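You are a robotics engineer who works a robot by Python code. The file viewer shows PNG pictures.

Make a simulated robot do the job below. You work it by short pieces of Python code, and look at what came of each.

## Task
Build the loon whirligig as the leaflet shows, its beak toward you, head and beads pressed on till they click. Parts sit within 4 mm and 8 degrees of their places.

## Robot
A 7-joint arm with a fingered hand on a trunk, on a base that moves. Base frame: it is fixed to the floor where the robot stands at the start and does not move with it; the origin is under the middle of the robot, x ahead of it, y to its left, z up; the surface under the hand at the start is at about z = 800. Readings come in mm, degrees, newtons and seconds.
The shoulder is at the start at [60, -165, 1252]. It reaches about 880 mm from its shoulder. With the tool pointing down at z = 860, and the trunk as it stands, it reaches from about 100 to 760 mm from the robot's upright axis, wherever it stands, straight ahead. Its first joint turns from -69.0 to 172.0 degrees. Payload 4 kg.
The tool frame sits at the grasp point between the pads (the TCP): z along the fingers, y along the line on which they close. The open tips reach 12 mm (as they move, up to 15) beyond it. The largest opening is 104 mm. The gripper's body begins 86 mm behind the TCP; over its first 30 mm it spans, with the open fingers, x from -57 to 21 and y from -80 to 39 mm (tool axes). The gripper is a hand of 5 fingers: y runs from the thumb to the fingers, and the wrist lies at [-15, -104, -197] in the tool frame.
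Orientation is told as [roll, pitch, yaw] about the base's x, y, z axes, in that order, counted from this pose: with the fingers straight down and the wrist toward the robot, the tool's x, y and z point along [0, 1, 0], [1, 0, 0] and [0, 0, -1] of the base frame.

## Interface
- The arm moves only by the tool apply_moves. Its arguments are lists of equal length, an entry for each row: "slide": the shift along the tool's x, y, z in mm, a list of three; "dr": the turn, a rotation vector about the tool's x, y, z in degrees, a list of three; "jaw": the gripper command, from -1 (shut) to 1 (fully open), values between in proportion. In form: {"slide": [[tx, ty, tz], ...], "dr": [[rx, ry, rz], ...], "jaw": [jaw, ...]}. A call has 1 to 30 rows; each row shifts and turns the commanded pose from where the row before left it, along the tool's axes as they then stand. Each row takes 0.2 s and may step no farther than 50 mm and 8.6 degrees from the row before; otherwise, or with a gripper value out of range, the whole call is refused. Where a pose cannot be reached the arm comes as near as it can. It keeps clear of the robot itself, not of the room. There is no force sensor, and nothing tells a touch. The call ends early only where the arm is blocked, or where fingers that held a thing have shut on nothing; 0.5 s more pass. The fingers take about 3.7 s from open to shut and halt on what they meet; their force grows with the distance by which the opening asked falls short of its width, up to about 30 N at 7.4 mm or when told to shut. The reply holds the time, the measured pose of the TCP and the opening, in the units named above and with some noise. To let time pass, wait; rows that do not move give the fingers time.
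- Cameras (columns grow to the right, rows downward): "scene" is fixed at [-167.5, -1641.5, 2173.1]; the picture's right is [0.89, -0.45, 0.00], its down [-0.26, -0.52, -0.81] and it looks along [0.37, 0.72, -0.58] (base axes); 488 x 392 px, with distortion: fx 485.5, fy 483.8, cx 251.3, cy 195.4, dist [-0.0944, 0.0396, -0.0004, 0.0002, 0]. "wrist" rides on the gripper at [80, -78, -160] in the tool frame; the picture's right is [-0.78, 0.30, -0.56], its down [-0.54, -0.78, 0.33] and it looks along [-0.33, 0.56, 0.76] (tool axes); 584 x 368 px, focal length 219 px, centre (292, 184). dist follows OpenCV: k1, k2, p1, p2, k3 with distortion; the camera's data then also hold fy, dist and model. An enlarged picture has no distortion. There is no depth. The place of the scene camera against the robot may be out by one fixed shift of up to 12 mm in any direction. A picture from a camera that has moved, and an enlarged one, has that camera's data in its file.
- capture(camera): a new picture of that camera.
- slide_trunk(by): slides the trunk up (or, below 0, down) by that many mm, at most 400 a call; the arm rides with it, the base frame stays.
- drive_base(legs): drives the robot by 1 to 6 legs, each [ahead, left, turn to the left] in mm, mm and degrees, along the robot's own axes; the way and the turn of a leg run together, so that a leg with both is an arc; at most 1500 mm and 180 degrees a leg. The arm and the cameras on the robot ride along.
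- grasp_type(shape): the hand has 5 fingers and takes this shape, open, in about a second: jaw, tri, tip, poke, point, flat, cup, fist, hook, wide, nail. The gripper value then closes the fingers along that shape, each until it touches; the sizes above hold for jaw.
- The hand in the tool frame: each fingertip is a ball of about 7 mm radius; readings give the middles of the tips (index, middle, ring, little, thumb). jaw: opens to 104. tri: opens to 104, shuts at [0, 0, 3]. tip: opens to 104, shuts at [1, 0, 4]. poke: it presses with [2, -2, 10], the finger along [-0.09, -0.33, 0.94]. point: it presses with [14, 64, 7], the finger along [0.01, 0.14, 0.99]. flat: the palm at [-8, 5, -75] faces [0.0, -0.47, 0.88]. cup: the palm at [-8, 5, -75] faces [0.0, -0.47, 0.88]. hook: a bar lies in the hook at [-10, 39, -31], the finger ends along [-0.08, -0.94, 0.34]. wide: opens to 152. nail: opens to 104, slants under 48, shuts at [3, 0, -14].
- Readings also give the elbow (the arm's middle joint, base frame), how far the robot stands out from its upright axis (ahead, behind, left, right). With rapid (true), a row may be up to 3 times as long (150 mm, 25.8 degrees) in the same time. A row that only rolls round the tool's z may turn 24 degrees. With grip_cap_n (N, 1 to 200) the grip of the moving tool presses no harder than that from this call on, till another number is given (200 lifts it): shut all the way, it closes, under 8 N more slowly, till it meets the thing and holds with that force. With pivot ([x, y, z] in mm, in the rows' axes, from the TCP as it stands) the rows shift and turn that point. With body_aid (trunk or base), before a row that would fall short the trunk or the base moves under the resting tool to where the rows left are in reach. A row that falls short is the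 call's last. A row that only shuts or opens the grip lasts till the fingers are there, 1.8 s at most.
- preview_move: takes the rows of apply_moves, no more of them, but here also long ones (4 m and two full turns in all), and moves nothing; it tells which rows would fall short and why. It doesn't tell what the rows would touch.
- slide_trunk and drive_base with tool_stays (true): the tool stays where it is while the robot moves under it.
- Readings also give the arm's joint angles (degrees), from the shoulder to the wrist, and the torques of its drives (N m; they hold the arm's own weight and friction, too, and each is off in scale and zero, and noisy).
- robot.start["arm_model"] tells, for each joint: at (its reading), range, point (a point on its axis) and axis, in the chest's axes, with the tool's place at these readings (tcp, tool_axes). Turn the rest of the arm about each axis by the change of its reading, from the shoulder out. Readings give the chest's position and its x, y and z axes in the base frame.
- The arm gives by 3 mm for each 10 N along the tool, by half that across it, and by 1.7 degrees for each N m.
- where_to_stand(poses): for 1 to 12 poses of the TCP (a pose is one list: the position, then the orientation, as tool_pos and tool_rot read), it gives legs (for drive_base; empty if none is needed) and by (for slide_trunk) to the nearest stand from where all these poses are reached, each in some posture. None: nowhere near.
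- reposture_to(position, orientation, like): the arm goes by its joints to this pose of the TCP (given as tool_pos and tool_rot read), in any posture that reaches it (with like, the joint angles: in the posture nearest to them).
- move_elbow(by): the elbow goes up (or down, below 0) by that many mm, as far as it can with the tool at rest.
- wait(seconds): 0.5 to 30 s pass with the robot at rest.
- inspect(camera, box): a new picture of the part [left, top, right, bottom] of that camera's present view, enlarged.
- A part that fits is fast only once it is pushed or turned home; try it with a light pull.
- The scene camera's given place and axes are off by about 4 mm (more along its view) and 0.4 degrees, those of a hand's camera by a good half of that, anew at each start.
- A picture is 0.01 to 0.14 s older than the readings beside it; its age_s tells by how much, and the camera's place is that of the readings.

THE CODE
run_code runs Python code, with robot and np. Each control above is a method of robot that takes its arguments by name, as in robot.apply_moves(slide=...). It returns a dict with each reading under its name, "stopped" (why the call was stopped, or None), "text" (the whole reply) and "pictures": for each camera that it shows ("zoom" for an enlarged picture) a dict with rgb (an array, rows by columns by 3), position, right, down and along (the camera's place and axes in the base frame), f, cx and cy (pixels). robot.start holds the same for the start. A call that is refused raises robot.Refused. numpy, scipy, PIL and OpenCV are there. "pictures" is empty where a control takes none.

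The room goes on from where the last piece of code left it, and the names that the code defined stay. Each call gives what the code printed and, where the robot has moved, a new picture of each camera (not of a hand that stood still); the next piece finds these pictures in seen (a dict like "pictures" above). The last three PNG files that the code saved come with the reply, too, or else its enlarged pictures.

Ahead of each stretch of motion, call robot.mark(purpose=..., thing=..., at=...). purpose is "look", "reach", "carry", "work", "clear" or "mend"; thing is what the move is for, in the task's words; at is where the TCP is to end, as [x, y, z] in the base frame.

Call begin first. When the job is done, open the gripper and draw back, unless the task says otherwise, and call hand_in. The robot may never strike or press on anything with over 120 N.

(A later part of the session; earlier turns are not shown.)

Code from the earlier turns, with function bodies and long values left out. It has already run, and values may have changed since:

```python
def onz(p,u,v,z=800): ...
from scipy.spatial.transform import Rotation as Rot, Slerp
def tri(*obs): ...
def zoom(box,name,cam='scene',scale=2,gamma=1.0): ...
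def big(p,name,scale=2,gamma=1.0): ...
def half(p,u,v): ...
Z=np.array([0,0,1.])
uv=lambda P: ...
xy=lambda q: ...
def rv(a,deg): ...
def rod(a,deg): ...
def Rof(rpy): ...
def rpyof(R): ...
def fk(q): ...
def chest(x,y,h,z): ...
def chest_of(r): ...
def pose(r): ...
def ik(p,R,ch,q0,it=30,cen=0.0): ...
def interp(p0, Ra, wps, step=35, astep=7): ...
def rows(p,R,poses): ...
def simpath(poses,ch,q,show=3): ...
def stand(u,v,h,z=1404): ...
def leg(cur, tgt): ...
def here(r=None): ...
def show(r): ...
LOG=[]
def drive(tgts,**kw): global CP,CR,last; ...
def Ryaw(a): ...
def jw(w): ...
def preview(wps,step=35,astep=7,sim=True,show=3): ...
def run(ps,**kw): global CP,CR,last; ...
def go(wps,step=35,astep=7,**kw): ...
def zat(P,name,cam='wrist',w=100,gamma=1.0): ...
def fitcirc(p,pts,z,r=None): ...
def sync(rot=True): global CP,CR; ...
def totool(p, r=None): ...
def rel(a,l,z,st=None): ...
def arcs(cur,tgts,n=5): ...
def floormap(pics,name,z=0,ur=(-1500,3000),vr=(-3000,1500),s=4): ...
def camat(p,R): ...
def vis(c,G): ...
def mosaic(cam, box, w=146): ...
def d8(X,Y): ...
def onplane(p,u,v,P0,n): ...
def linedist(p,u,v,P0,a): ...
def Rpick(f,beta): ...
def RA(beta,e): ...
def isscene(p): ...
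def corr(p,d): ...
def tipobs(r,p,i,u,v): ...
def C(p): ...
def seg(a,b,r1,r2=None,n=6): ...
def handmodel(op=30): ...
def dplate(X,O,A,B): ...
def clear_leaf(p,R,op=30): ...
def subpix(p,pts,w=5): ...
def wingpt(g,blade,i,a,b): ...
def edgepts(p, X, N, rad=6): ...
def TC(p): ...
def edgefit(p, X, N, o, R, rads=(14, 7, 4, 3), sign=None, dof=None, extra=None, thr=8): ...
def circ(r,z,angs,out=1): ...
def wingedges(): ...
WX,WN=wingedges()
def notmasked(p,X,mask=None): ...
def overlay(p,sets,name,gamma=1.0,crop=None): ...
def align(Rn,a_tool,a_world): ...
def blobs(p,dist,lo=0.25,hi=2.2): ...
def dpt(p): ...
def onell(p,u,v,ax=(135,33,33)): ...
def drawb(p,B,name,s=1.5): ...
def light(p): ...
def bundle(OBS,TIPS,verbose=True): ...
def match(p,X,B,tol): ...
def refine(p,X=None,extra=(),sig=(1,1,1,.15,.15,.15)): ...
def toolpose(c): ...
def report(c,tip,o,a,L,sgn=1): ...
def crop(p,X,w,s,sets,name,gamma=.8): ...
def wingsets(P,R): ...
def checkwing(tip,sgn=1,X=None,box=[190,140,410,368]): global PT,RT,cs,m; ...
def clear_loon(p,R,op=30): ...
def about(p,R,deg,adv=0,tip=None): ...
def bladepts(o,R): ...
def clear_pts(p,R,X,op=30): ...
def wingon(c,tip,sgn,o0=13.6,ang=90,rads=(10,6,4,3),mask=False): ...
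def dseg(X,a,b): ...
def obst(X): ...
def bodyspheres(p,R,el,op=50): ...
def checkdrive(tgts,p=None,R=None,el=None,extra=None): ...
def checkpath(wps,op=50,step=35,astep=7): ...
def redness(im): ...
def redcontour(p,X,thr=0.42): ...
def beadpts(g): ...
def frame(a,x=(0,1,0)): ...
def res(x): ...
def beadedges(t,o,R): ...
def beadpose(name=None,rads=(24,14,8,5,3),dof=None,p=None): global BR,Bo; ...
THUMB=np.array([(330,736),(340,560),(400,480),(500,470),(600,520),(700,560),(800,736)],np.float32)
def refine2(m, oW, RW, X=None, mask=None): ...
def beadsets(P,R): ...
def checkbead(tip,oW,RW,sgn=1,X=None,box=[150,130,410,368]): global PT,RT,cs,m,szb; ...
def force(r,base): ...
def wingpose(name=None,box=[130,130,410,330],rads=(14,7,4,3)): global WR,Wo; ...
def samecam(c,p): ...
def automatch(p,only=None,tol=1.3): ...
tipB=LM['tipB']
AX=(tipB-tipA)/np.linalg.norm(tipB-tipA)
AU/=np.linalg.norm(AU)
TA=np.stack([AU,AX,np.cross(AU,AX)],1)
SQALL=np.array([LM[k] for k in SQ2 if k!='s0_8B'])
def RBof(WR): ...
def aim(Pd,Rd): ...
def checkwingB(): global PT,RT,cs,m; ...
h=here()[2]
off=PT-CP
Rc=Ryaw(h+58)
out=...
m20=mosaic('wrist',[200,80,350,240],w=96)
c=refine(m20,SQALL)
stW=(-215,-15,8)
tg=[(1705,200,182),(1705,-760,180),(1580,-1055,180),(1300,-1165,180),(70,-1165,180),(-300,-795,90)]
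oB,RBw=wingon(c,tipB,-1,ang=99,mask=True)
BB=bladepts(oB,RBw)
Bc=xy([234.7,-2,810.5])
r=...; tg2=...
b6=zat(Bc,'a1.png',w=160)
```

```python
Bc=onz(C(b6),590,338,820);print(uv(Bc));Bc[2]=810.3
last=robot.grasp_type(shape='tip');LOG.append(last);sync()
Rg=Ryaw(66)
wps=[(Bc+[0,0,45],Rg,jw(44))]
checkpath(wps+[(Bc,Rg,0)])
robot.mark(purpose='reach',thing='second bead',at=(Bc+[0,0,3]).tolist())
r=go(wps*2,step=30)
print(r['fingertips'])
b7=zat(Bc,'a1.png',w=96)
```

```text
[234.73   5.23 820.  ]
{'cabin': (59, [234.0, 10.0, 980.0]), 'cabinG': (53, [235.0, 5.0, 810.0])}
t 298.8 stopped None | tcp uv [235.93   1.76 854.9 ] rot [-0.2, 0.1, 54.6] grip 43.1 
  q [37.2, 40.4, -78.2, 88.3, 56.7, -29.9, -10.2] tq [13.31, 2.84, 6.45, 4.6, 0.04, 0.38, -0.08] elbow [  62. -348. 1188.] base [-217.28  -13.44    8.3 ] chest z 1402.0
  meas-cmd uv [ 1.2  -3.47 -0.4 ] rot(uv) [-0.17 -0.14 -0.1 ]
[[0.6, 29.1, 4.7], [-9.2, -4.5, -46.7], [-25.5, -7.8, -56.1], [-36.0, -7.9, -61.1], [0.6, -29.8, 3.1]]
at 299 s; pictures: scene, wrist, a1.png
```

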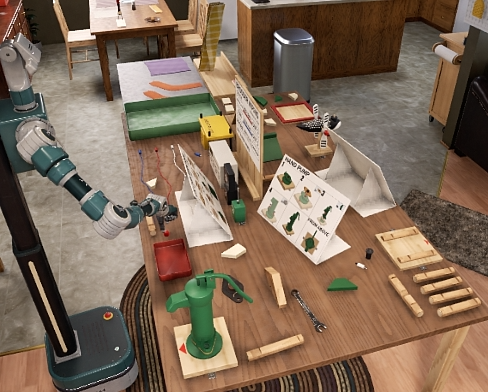

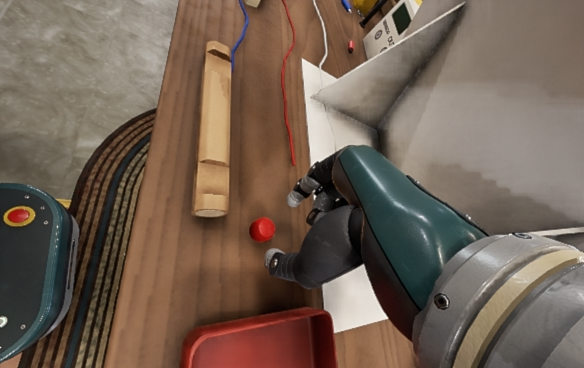

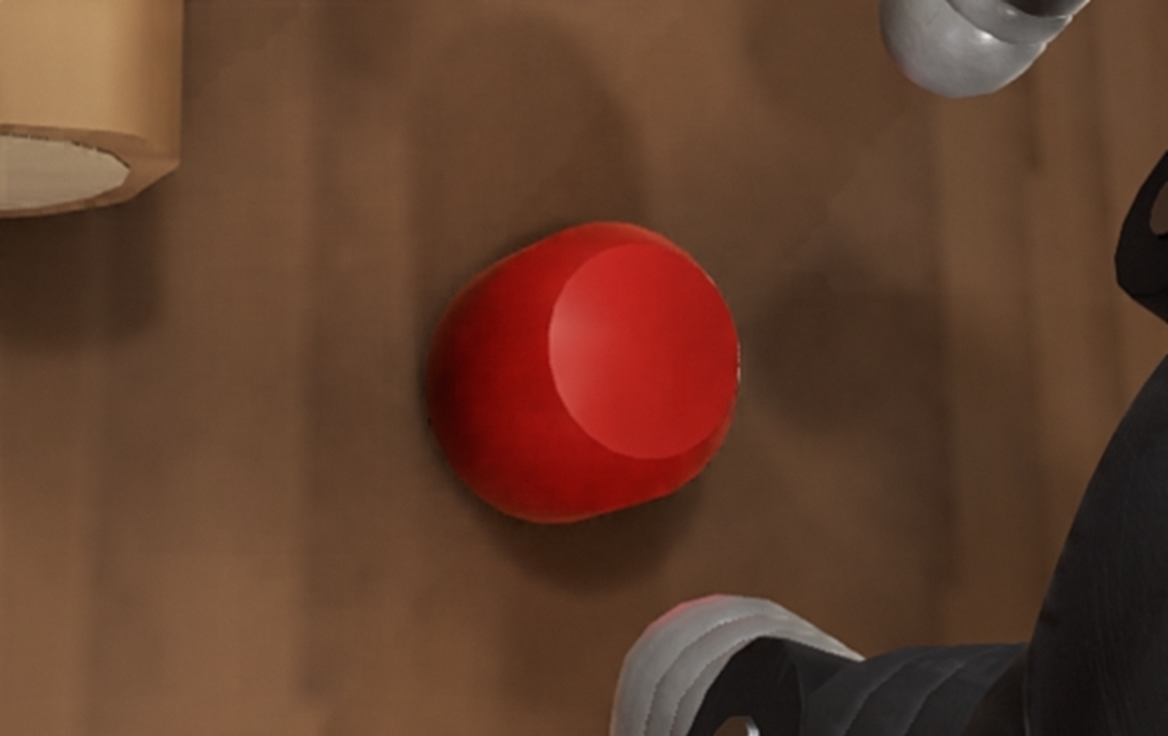

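```python
P,R=pose(last);BR=frame(R.T@Z);Bo=R.T@(onz(C(b7),644,351,820)-P);Bo=onplane(TC(b7),644,351,Bo,BR[:,2]);print(Bo)
THUMB_A=THUMB;THUMB=np.array([(600,736),(620,620),(720,590),(900,736)],np.float32)
beadpose(p=b7,rads=(10,6,4,3),dof=np.eye(6)[:3]);print(uv(P+R@Bo))
pg=CP+CR@(Bo-[0,0.8,-5.8])
r=go([(pg+[0,0,9],CR,jw(40),16),(pg,CR,jw(36),4.5),(pg,CR,jw(36))])
THUMB=np.array([(300,736),(340,620),(450,580),(600,640),(800,736)],np.float32)
Bo=np.array([0,0.8,-5.8]);b8=beadpose('a1.png',rads=(30,20,10,6,4,3),dof=np.eye(6)[:3])
```

```text
[ 1.89  3.15 34.89]
bead in tool [ 1.47  3.6  35.53] axis [  -0.35   -0.17 -100.  ] change [-0.42  0.45  0.64] [0. 0. 0.] mouth [ 1.54  3.63 55.53] med 0.5704711406331366 200
[236.15   5.54 819.36]
t 300.1 stopped None | tcp uv [237.26   5.29 814.1 ] rot [-0.3, 0.2, 54.6] grip 37.1 
  q [36.0, 36.2, -80.3, 79.6, 60.0, -24.8, -15.4] tq [12.61, 2.18, 6.23, 4.69, -0.01, 0.33, -0.03] elbow [  62. -328. 1170.] base [-217.28  -13.44    8.3 ] chest z 1402.0
  meas-cmd uv [ 2.73 -3.1   0.13] rot(uv) [-0.3  -0.19 -0.1 ]
bead in tool [ 0.85  0.5  -6.56] axis [  -0.35   -0.17 -100.  ] change [ 0.85 -0.3  -0.76] [0. 0. 0.] mouth [ 0.92  0.54 13.44] med 0.6645742219308254 180
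at 300 s; pictures: scene, wrist, a1.png
```

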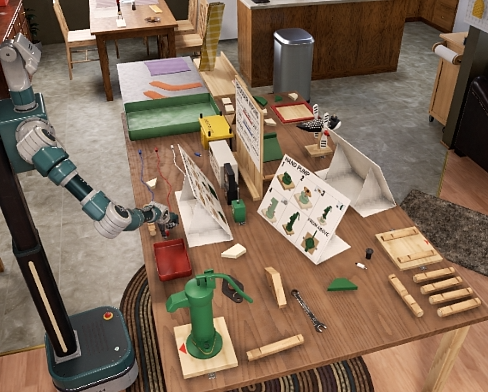

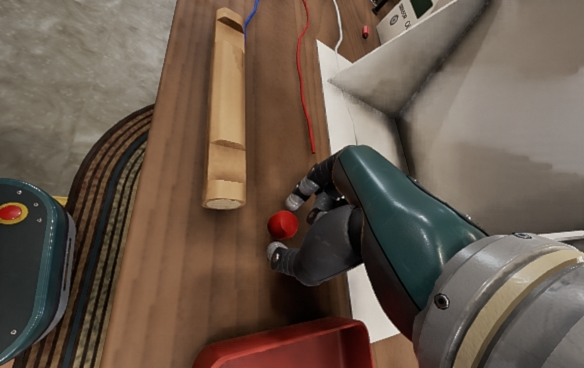

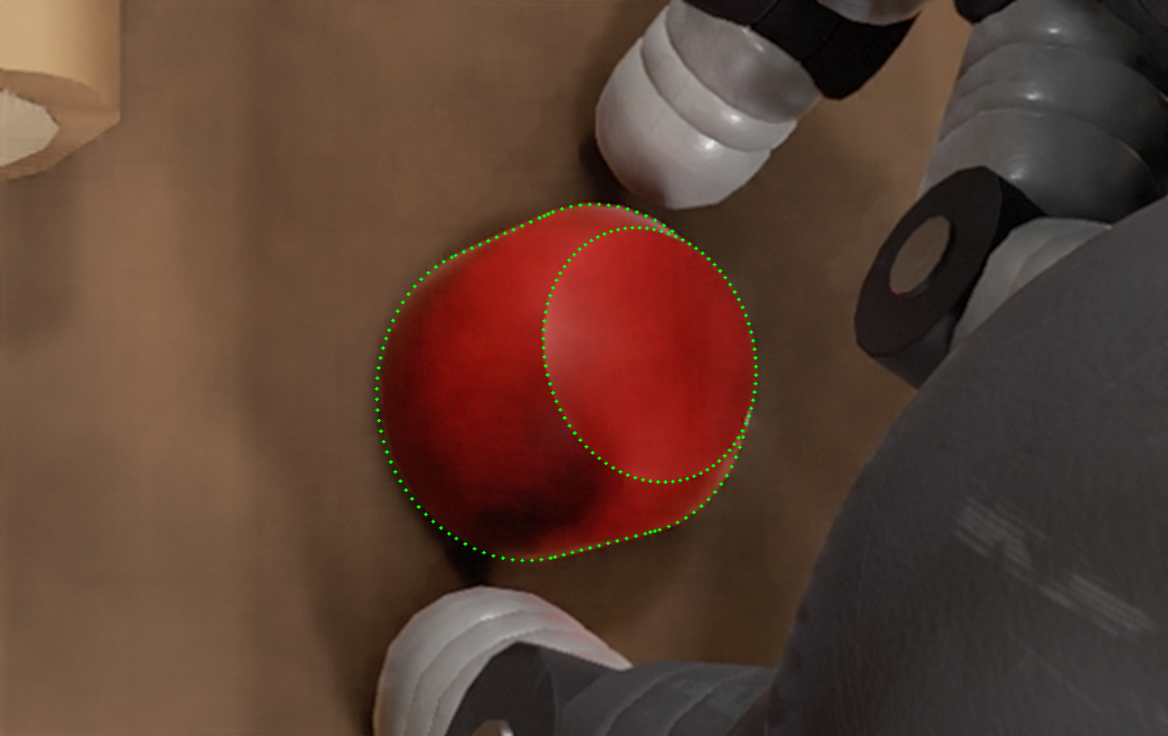

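```python
r=go([(CP,CR,-1)],grip_cap_n=18)
THUMB=np.array([(330,736),(340,560),(400,480),(500,455),(600,480),(700,540),(800,736)],np.float32)
beadpose();print(r['fingertips'])
h=here()[2]
wps=[(CP+[0,0,24],CR,-1,8),(CP+[0,0,120],CR,-1,32),(rel(445,-50,1140),Ryaw(h+58),-1)]
if 15<r['grip_width']<26:
    robot.mark(purpose='carry',thing='second bead',at=tipB.tolist())
    r=go(wps);print(r['fingertips'])
beadpose('a1.png')
tg=[(-290,-380,55),(-300,-790,90),(70,-1160,180),(1300,-1160,180),(1580,-1050,180),(1710,-760,180)]
stB=(1665,660,188)
tg2=[(1700,200,182),stB]
checkdrive(tg+tg2)
```

```text
t 301.9 stopped None | tcp uv [237.34   5.41 814.5 ] rot [-0.3, 0.1, 54.6] grip 20.5 
  q [36.0, 36.2, -80.3, 79.7, 59.8, -24.8, -15.3] tq [12.76, 2.18, 6.16, 4.25, 0.09, 0.38, -0.04] elbow [  62. -328. 1170.] base [-217.28  -13.44    8.3 ] chest z 1402.0
  meas-cmd uv [ 2.81 -2.98  0.53] rot(uv) [-0.21 -0.23 -0.1 ]
bead in tool [ 1.01  1.99 -6.51] axis [ -1.11   2.66 -99.96] change [0.15 1.49 0.05] [ 1.62  0.44 -0.01] mouth [ 1.23  1.46 13.48] med 0.5853802031424282 143
[[2.6, 16.0, 3.9], [-8.7, -4.5, -51.9], [-24.9, -7.6, -59.9], [-35.8, -7.3, -65.7], [-0.5, -15.3, 2.3]]
t 304.8 stopped None | tcp uv [ 232.02   -2.69 1138.9 ] rot [-0.1, 0.0, 54.6] grip 19.8 
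  q [57.8, 53.7, -65.0, 120.8, 70.8, -60.8, 4.9] tq [13.01, 2.47, 7.91, 2.07, 0.03, 0.41, -0.11] elbow [  87. -404. 1292.] base [-217.28  -13.44    8.3 ] chest z 1402.1
  meas-cmd uv [ 1.75 -4.01 -1.1 ] rot(uv) [-0.04 -0.09 -0.4 ]
[[2.6, 16.0, 3.9], [-9.2, -2.4, -58.7], [-24.8, -4.4, -66.6], [-37.5, -5.8, -70.2], [4.0, -14.7, 2.2]]
bead in tool [ 2.82  2.52 -5.66] axis [ -3.87   0.91 -99.92] change [1.82 0.53 0.85] [-1.    1.58  0.05] mouth [ 3.6   2.34 14.32] med 0.6076535893394636 149
{'pump': (96, [531.0, -1160.0]), 'cabin': (132, [-223.0, -21.0]), 'cabinG': (196, [-223.0, -21.0]), 'loonleaf': (107, [1707.0, -136.0]), 'wingA': (93, [1686.0, 465.0]), 'board': (432, [-223.0, -21.0]), 'wall': (583, [-123.0, -1106.0])} axis to table 330
at 305 s; pictures: scene, wrist, a1.png
```

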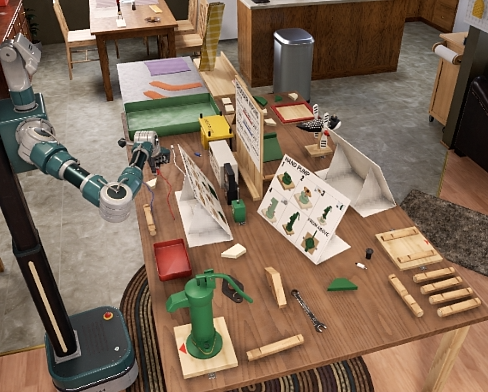

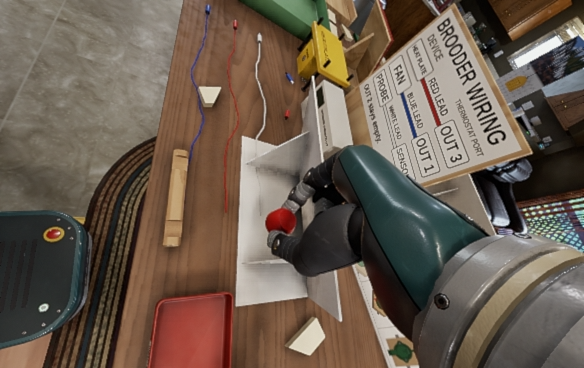

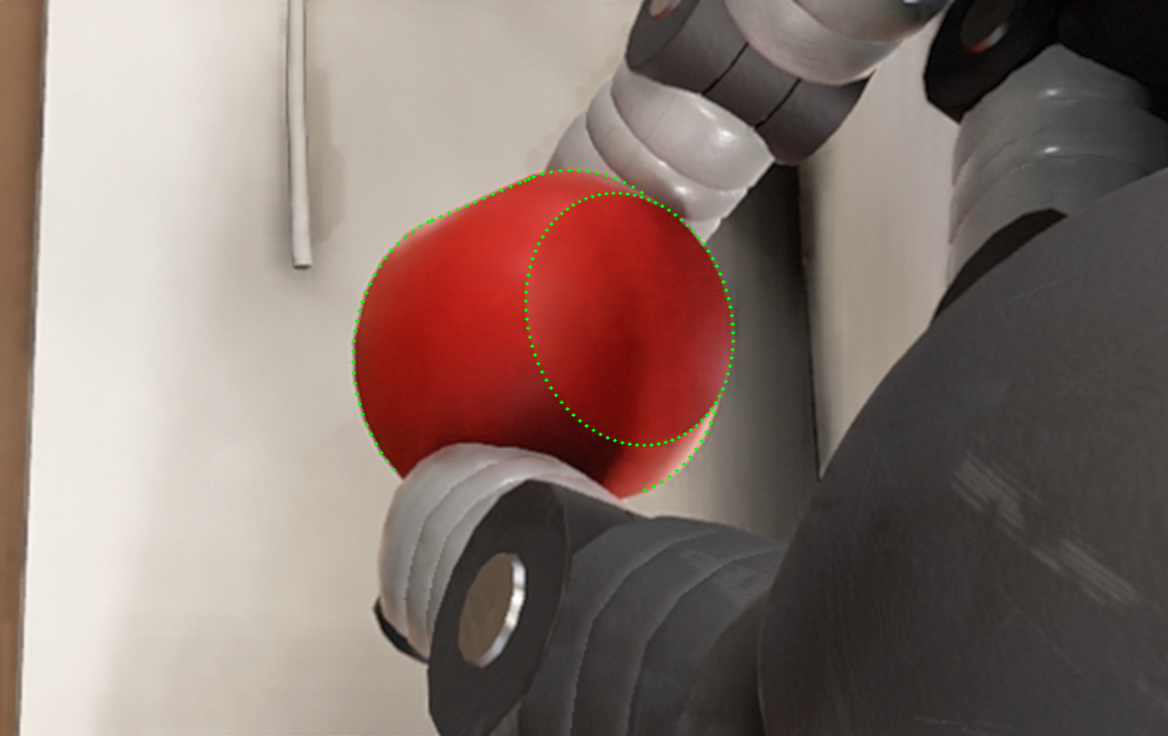

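```python
last=robot.wait(seconds=1.5);LOG.append(last);print(last['fingertips'],last['grip_width'])
beadpose('a1.png')
```

```text
[[2.6, 16.0, 3.9], [-9.2, -2.4, -58.7], [-24.8, -4.4, -66.6], [-37.5, -5.8, -70.2], [2.7, -15.2, 1.6]] 19.9
bead in tool [ 2.46  2.64 -5.73] axis [ -3.66   1.9  -99.91] change [-0.37  0.12 -0.07] [ 0.57 -0.12 -0.02] mouth [ 3.19  2.26 14.25] med 0.5410026453260133 149
at 306 s; pictures: scene, wrist, a1.png
```

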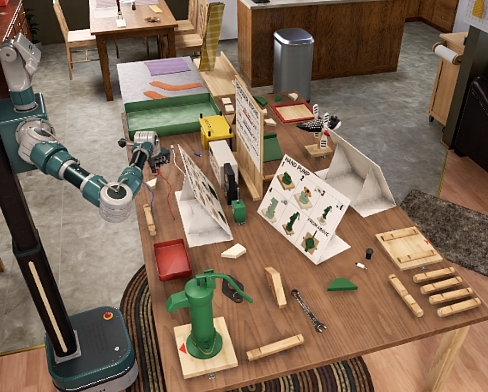

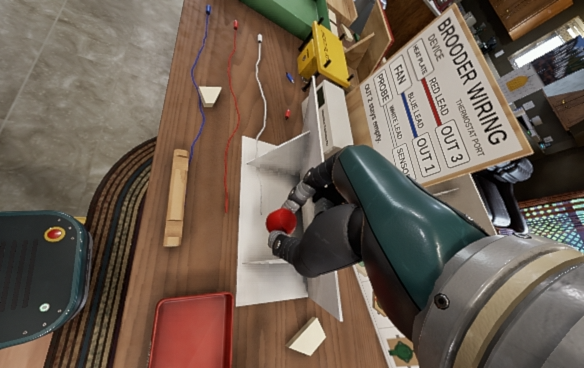

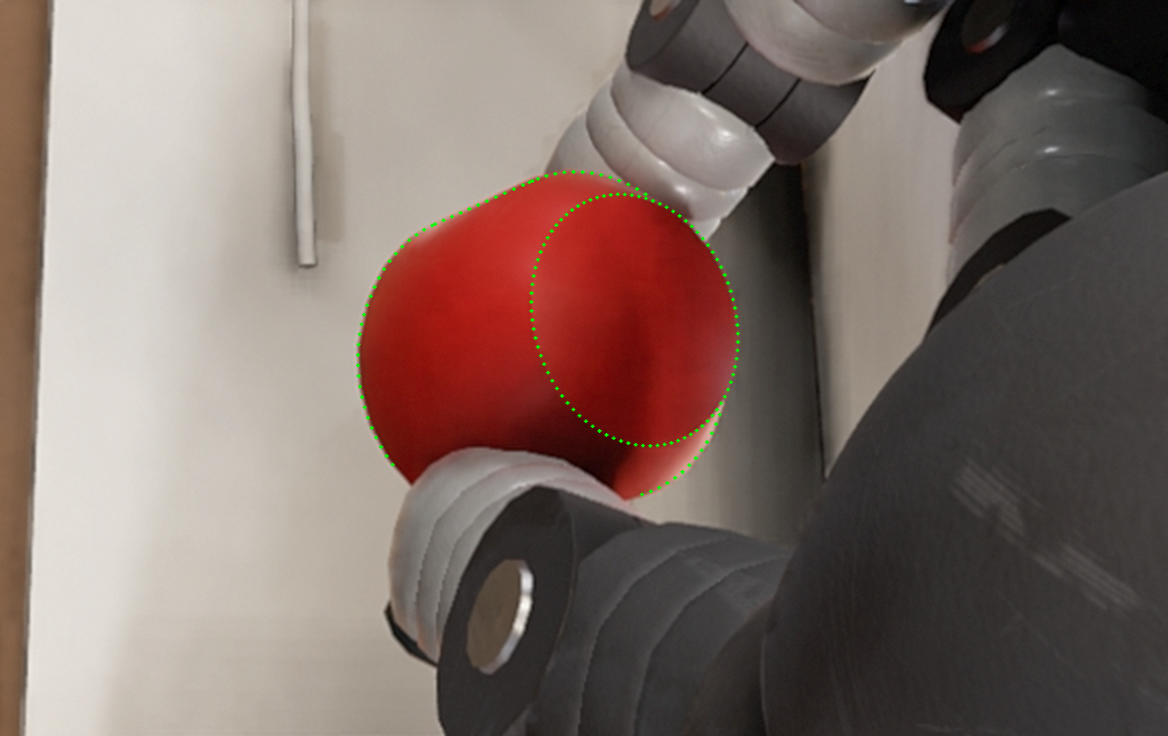

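```python
r=drive(tg);print(r['fingertips'])
if not r['stopped'] and r['grip_width']>15:
    checkdrive(tg2);r=drive(tg2);print(r['fingertips'])
beadpose('a1.png')
m21=mosaic('wrist',[200,80,350,240],w=96);c=refine(m21,SQALL)
oB,RBw=wingon(c,tipB,-1,ang=99,mask=True);BB=bladepts(oB,RBw)
overlay(c,[(oB+WX@RBw.T,(255,0,0))],'a2.png')
hd1=zat(xy([1280,656,850]),'a3.png',w=96,gamma=.7)
```

```text
[[-261.4, -281.6, 46.7], [-400.2, -115.5, 35.0], [-581.2, -0.0, 90.0], [-1230.0, -0.0, 0.0], [-280.0, -110.0, 0.0], [-130.0, -290.0, 0.0]]
t 324.8 stopped None | tcp uv [1248.21 -725.79 1136.6 ] rot [0.2, 0.1, -134.1] grip 20.0 
  q [58.2, 52.9, -65.3, 122.8, 68.8, -62.0, 7.7] tq [12.73, 2.63, 7.88, 2.42, 0.01, 0.44, -0.09] elbow [1452. -357. 1294.] base [1698.94 -779.82  179.5 ] chest z 1400.6
[[2.6, 16.0, 3.9], [-9.2, -2.4, -58.7], [-24.8, -4.4, -66.6], [-37.5, -5.8, -70.2], [2.7, -15.2, 1.6]]
{'pump': (756, [1701.0, -706.0]), 'cabin': (775, [1693.0, 361.0]), 'cabinG': (816, [1699.0, 246.0]), 'loonleaf': (98, [1704.0, -118.0]), 'wingA': (86, [1686.0, 465.0]), 'board': (447, [1665.0, 660.0]), 'wall': (2257, [1665.0, 660.0])} axis to table 330
[[-13.9, -979.8, 2.5], [-5.2, -461.5, 6.0]]
t 335.3 stopped None | tcp uv [1224.68  655.07 1140.6 ] rot [0.3, -0.5, -125.8] grip 20.0 
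  q [58.5, 51.3, -66.0, 130.9, 62.2, -66.3, 17.0] tq [12.56, 2.72, 7.11, 1.9, -0.35, 0.36, -0.05] elbow [1360. 1035. 1290.] base [1667.73  652.74  187.5 ] chest z 1404.0
[[2.6, 16.0, 3.9], [-9.2, -2.4, -58.7], [-24.8, -4.4, -66.6], [-37.5, -5.8, -70.2], [2.7, -15.2, 1.6]]
bead in tool [ 2.18  2.15 -5.45] axis [ -4.29   0.14 -99.91] change [-0.28 -0.49  0.28] [-1.01  0.36  0.04] mouth [ 3.04  2.12 14.53] med 0.6967672738289993 139
numpy/_core/_methods.py:222: RuntimeWarning: Degrees of freedom <= 0 for slice
  ret = _var(a, axis=axis, dtype=dtype, out=out, ddof=ddof,
numpy/_core/_methods.py:180: RuntimeWarning: invalid value encountered in divide
  arrmean = um.true_divide(arrmean, div, out=arrmean,
numpy/_core/_methods.py:214: RuntimeWarning: invalid value encountered in scalar divide
  ret = ret.dtype.type(ret / rcount)
 refine n 0 d [0. 0. 0. 0. 0. 0.] rms px nan
wing outer face in from tip 17.35398557907524 blade elev 100.89442077096636 0.7794238655278336 80
at 335 s; pictures: scene, wrist, a1.png, a2.png, a3.png
```

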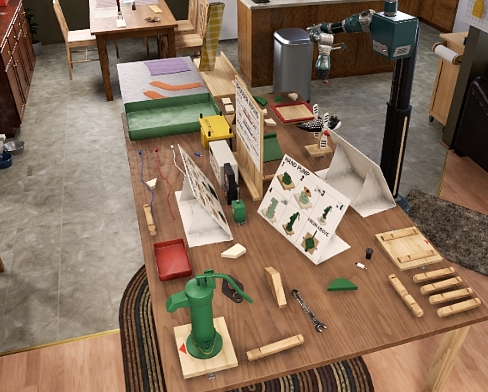

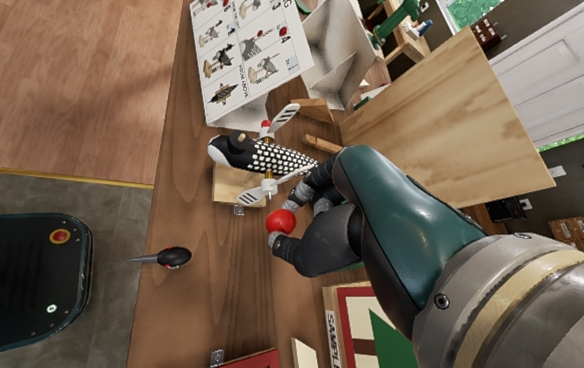

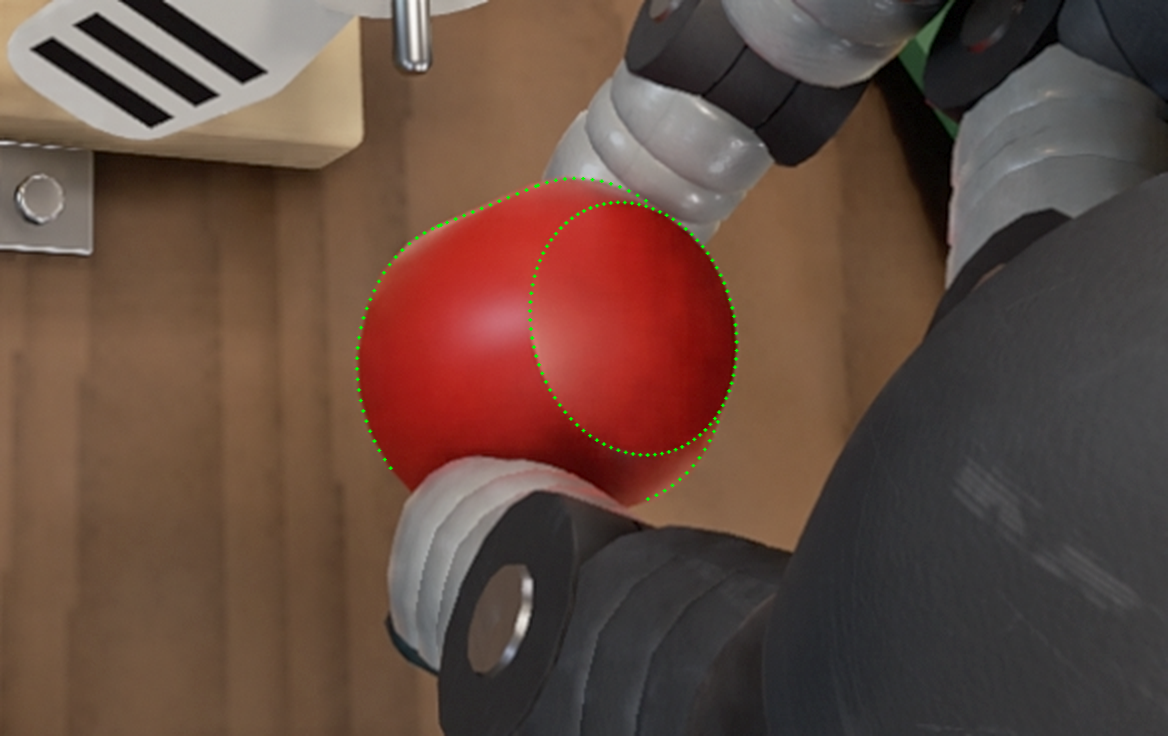

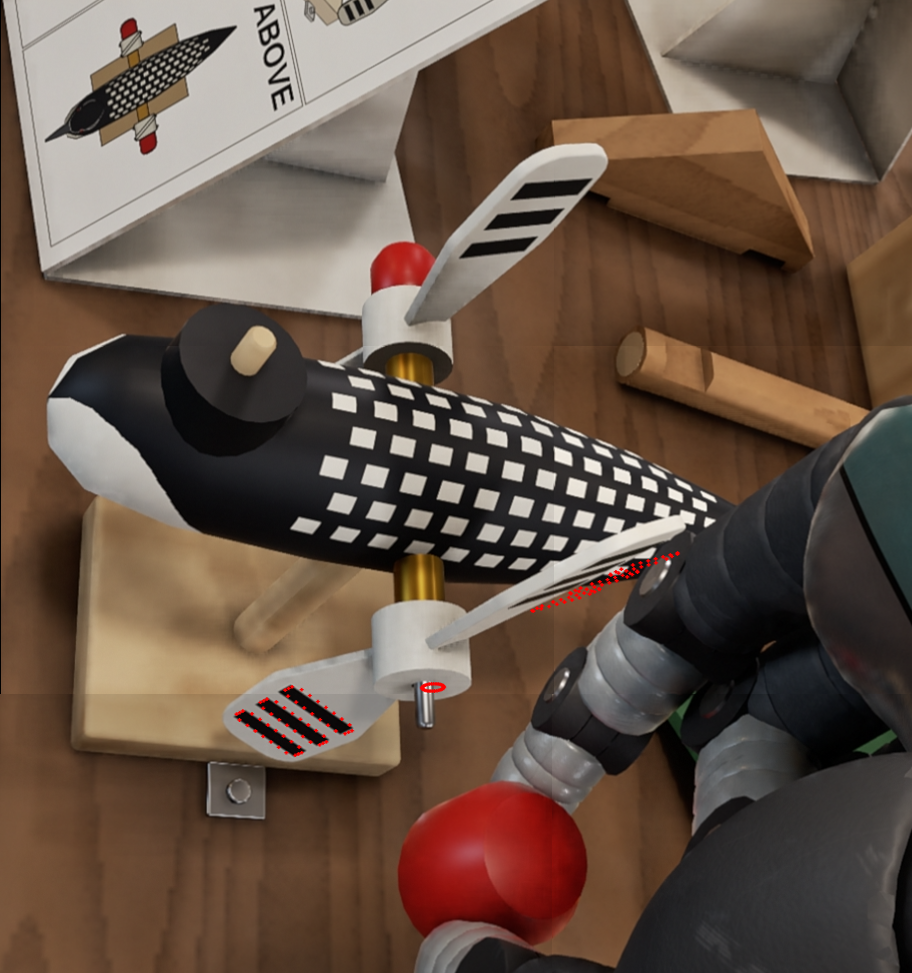

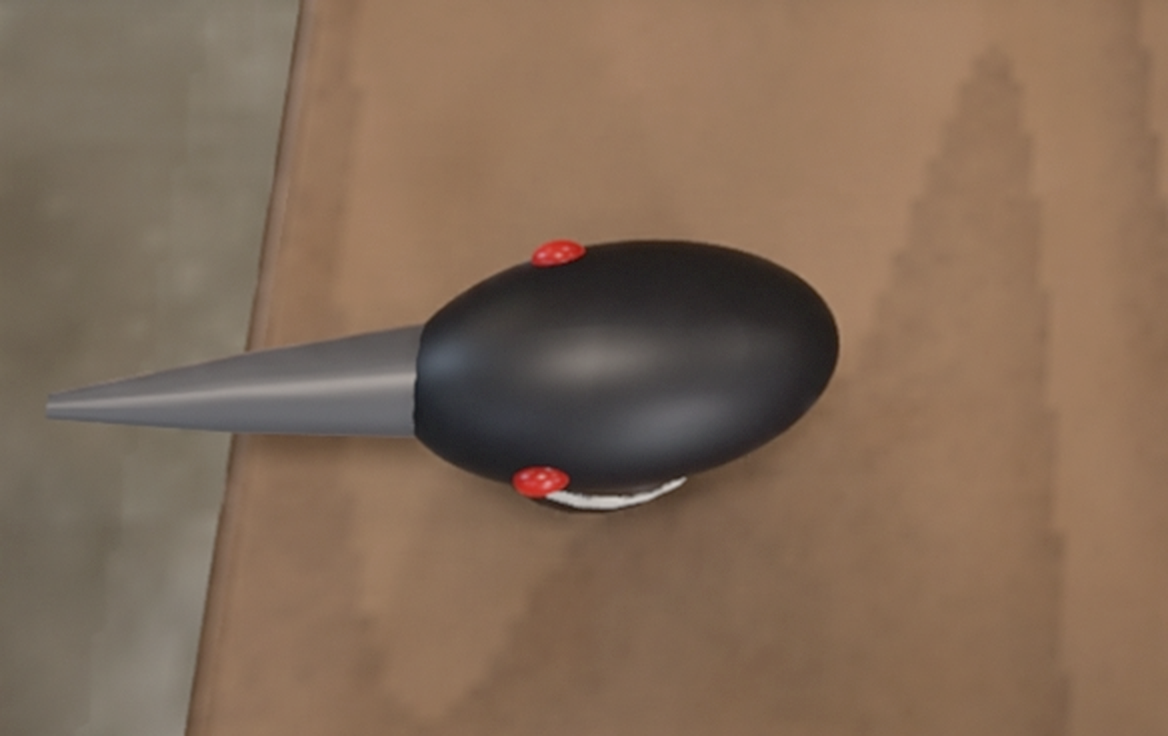

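```python
import inspect as _i
r=robot.capture(camera='wrist');pw=r['pictures']['wrist']
from PIL import Image
Image.fromarray(pw['rgb']).resize((1168,736)).save('a1.png')
szb=zat(tipB,'a2.png','scene',w=120)
pb=beadpose('a3.png')
print(r.get('tool_pos'),r.get('tool_rot'))
print(uv(oB),RBw.T@TA)
```

```text
bead in tool [ 2.2   2.15 -5.47] axis [ -4.35   0.24 -99.91] change [ 0.02 -0.   -0.02] [ 0.05  0.03 -0.  ] mouth [ 3.07  2.1  14.51] med 0.639233908657638 138
None None
[1137.61  552.14  960.27] [[-0.19  0.    0.98]
 [ 0.98  0.    0.19]
 [ 0.    1.    0.  ]]
at 335 s; pictures: a1.png, a2.png, a3.png
```

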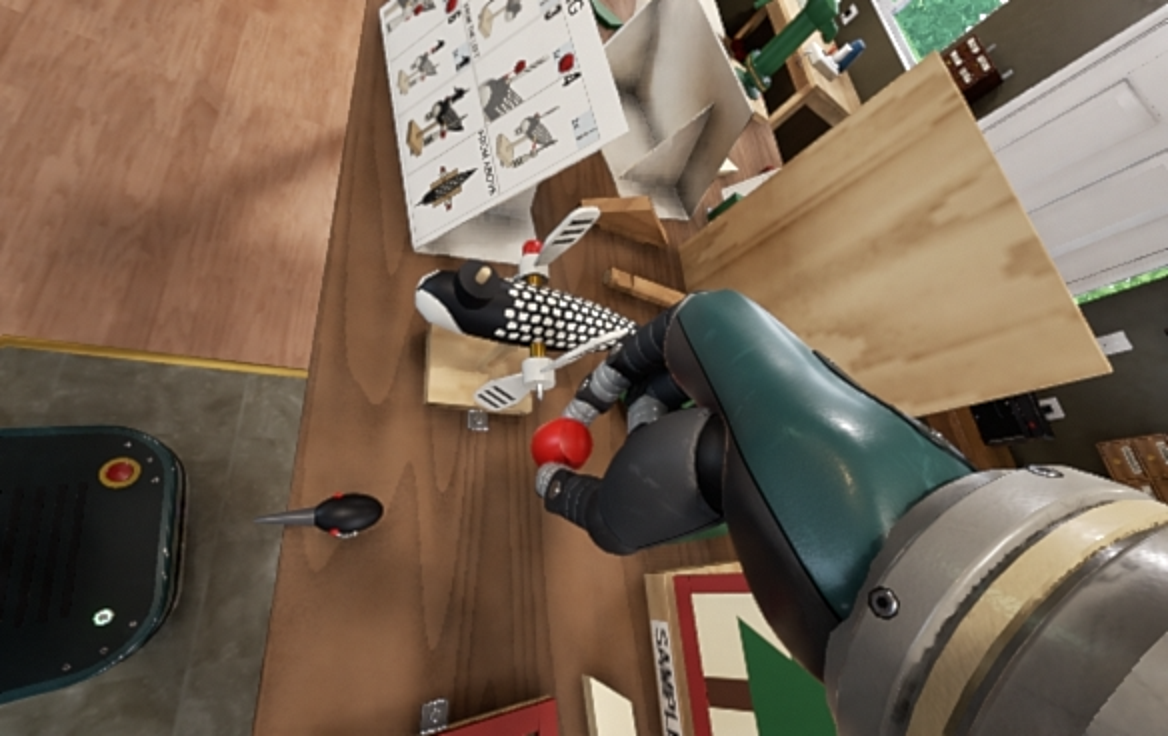

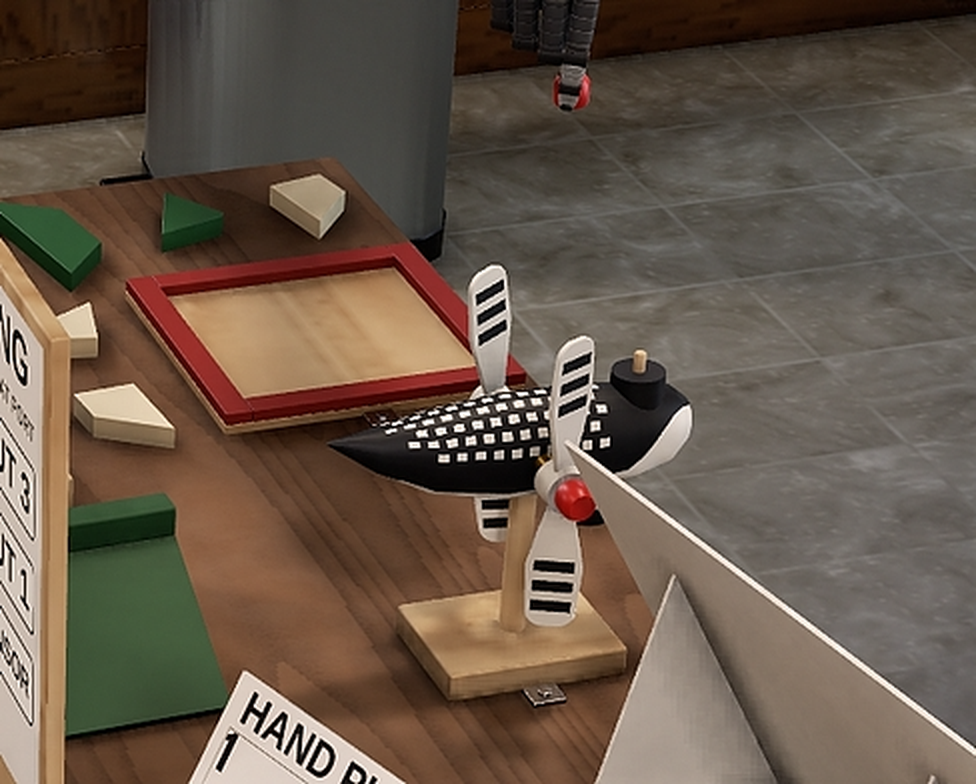

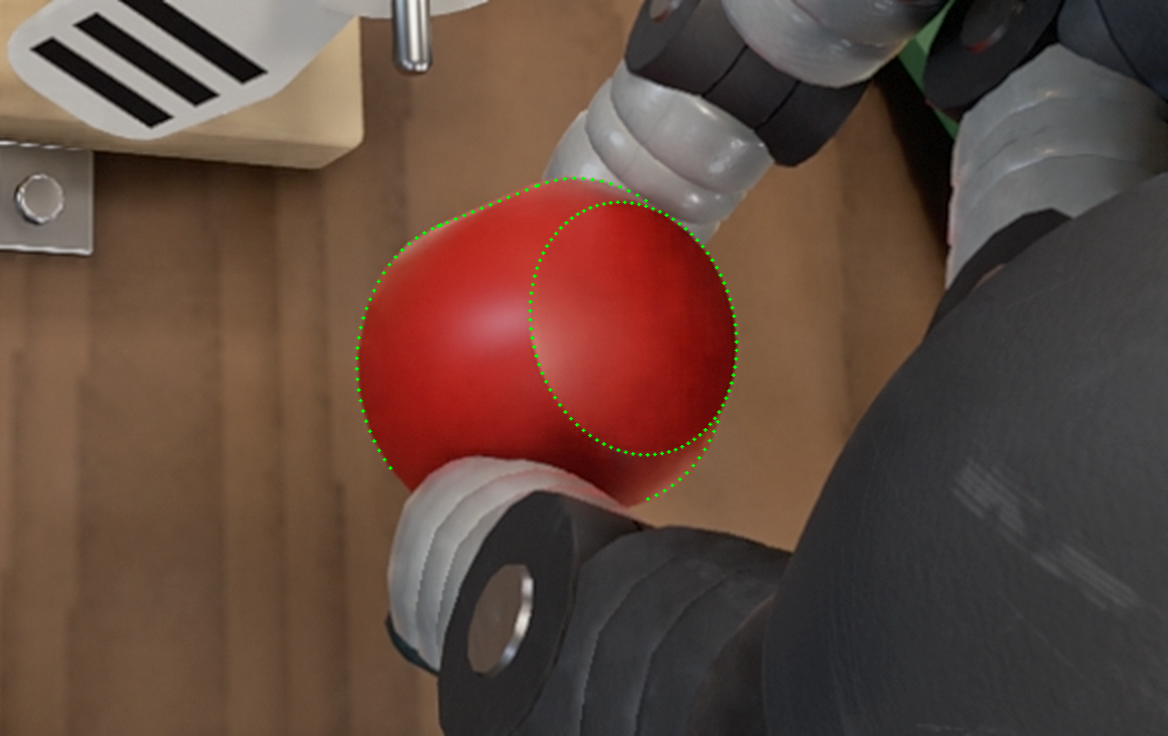

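```python
def wingnom(tip,sgn,o0,ang):
    zax=-sgn*AX;xax=np.cos(np.radians(ang))*AU+np.sin(np.radians(ang))*Z
    return tip+sgn*AX*o0,np.stack([xax,np.cross(zax,xax),zax],1)
oB,RBw=wingnom(tipB,-1,13.3,98.5);BB=bladepts(oB,RBw)
sync()
mouth=Bo-20*BR[:,2]
R0=Rot.from_matrix(np.stack([Z,-AU,-AX],1)).as_matrix()
print(np.linalg.det(np.stack([Z,-AU,-AX],1)))
Rb=align(R0,-BR[:,2],-AX);pin=tipB-Rb@mouth
mid=Slerp([0,1],Rot.from_matrix([CR,Rb]))(0.85).as_matrix()
wps=[(pin+xy([20,60,50]),mid,-1),(pin+AX*25,Rb,-1)]
print(uv(pin),np.degrees(np.linalg.norm(Rot.from_matrix(CR.T@Rb).as_rotvec())))
ps=interp(CP,CR,wps,22,7)
HD=np.array([xy([1265.5+a,656,z]) for a in (-25,0,25,50,70) for z in (850,876)])
for p,R,j in ps: print(uv(p).round(),clear_pts(p,R,BB,22),clear_loon(p,R,22),clear_pts(p,R,HD,22))
print('end',clear_pts(pin-AX*13,Rb,BB,22))
preview(wps,22,7)
```

```text
0.9999988821609236
[1139.41  584.14  957.88] 104.43963983507683
[1220.  654. 1130.] 123.8 164.5 241.5
[1215.  653. 1120.] 115.5 158.6 230.6
[1210.  653. 1110.] 107.7 153.2 220.1
[1205.  652. 1100.] 100.4 148.5 209.7
[1200.  651. 1090.] 94.0 144.4 199.7
[1195.  650. 1079.] 88.4 141.0 190.0
[1190.  649. 1069.] 84.1 138.3 180.7
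[1185.  648. 1059.] 80.9 136.5 171.7
[1179.  648. 1049.] 78.6 133.2 163.3
[1174.  647. 1039.] 76.9 128.7 155.3
[1169.  646. 1028.] 75.8 124.7 147.8
[1164.  645. 1018.] 75.4 121.2 140.9
[1159.  644. 1008.] 76.3 118.3 133.7
[1153.  632.  991.] 65.8 103.9 118.6
[1146.  621.  975.] 52.9 91.1 106.6
[1139.  609.  958.] 42.0 80.3 83.9
end 4.2
0 tcp [1220.  654. 1130.] q [ 55.  55. -64. 134.  62. -61.  21.] err 0.0 elbow [1319. 1080. 1264.] wrist [1245.  773. 1319.]
3 tcp [1205.  652. 1100.] q [ 44.  60. -62. 127.  66. -41.  22.] err 0.0 elbow [1359. 1103. 1252.] wrist [1224.  811. 1255.]
6 tcp [1190.  649. 1069.] q [ 35.  61. -62. 119.  80. -21.  17.] err 0.0 elbow [1383. 1109. 1238.] wrist [1217.  840. 1182.]
9 tcp [1174.  647. 1039.] q [ 18.  55. -51. 109. 118. -14. -15.] err 0.0 elbow [1420. 1092. 1189.] wrist [1222.  855. 1106.]
12 tcp [1159.  644. 1008.] q [  2.  40. -32.  98. 133. -22. -29.] err 0.0 elbow [1484. 1037. 1118.] wrist [1236.  853. 1031.]
15 tcp [1139.  609.  958.] q [ -0.  22. -25.  82. 139. -29. -37.] err 0.0 elbow [1505.  947. 1070.] wrist [1242.  808.  952.]
16 every row is in reach
fingertips at the last pose, as now bent (base frame): [[1214.0, 365.0, 958.0], [1244.0, 424.0, 949.0], [1248.0, 431.0, 934.0], [1250.0, 435.0, 922.0], [1245.0, 361.0, 958.0]]
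at 335 s; pictures: scene, wrist
```

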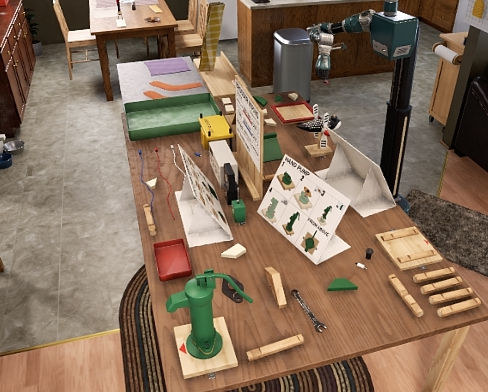

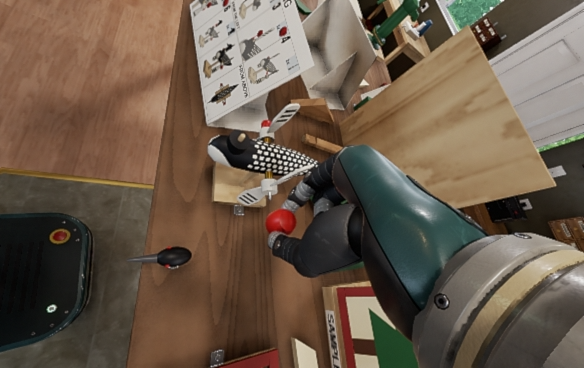

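```python
robot.mark(purpose='carry',thing='bead for the right wing',at=[float(x) for x in pin-AX*12.5])
go(wps,22,7)
BASE=[last]
beadpose('a3.png')
m=mosaic('wrist',[150,130,410,368],w=110)
Image.fromarray(m['rgb']).resize((1100,int(1100*m['rgb'].shape[0]/m['rgb'].shape[1]))).save('a1.png')
c=refine(m,SQALL);PT,RT=report(c,tipB,Bo,BR[:,2],20,-1)
ax=np.array([tipB-AX*t for t in np.arange(0,14,3)])
overlay(c,[(ax,(0,255,255)),(SQALL,(255,0,255)),(oB+WX@RBw.T,(255,0,0))],'a2.png',.8)
```

```text
t 339.0 stopped None | tcp uv [1131.2  600.8  953.7] rot [87.1, 0.0, 169.1] grip 20.0 
  q [5.5, 17.9, -25.8, 73.2, 137.6, -30.3, -36.9] tq [8.47, 0.36, 2.57, 7.74, 0.36, -0.6, -0.08] elbow [1529.  893. 1080.] base [1667.55  652.6   187.6 ] chest z 1403.5
  meas-cmd uv [-7.95 -8.33 -4.22] rot(uv) [-12.22 115.63 127.24]
bead in tool [ 2.32  2.05 -5.7 ] axis [ -4.1    0.89 -99.91] change [ 0.12 -0.1  -0.22] [ 0.37 -0.14 -0.02] mouth [ 3.14  1.87 14.29] med 0.49479177538297875 151
 refine n 26 d [-0.25  0.19 -0.38 -0.01 -0.03 -0.  ] rms px 0.18405762919790236
 mouth-tip (u,axial,z) [-7.11 16.94 -3.02] outer [-7.24 36.94 -2.91] tilt deg [-0.36  0.32]
at 339 s; pictures: scene, wrist, a3.png, a1.png, a2.png
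```

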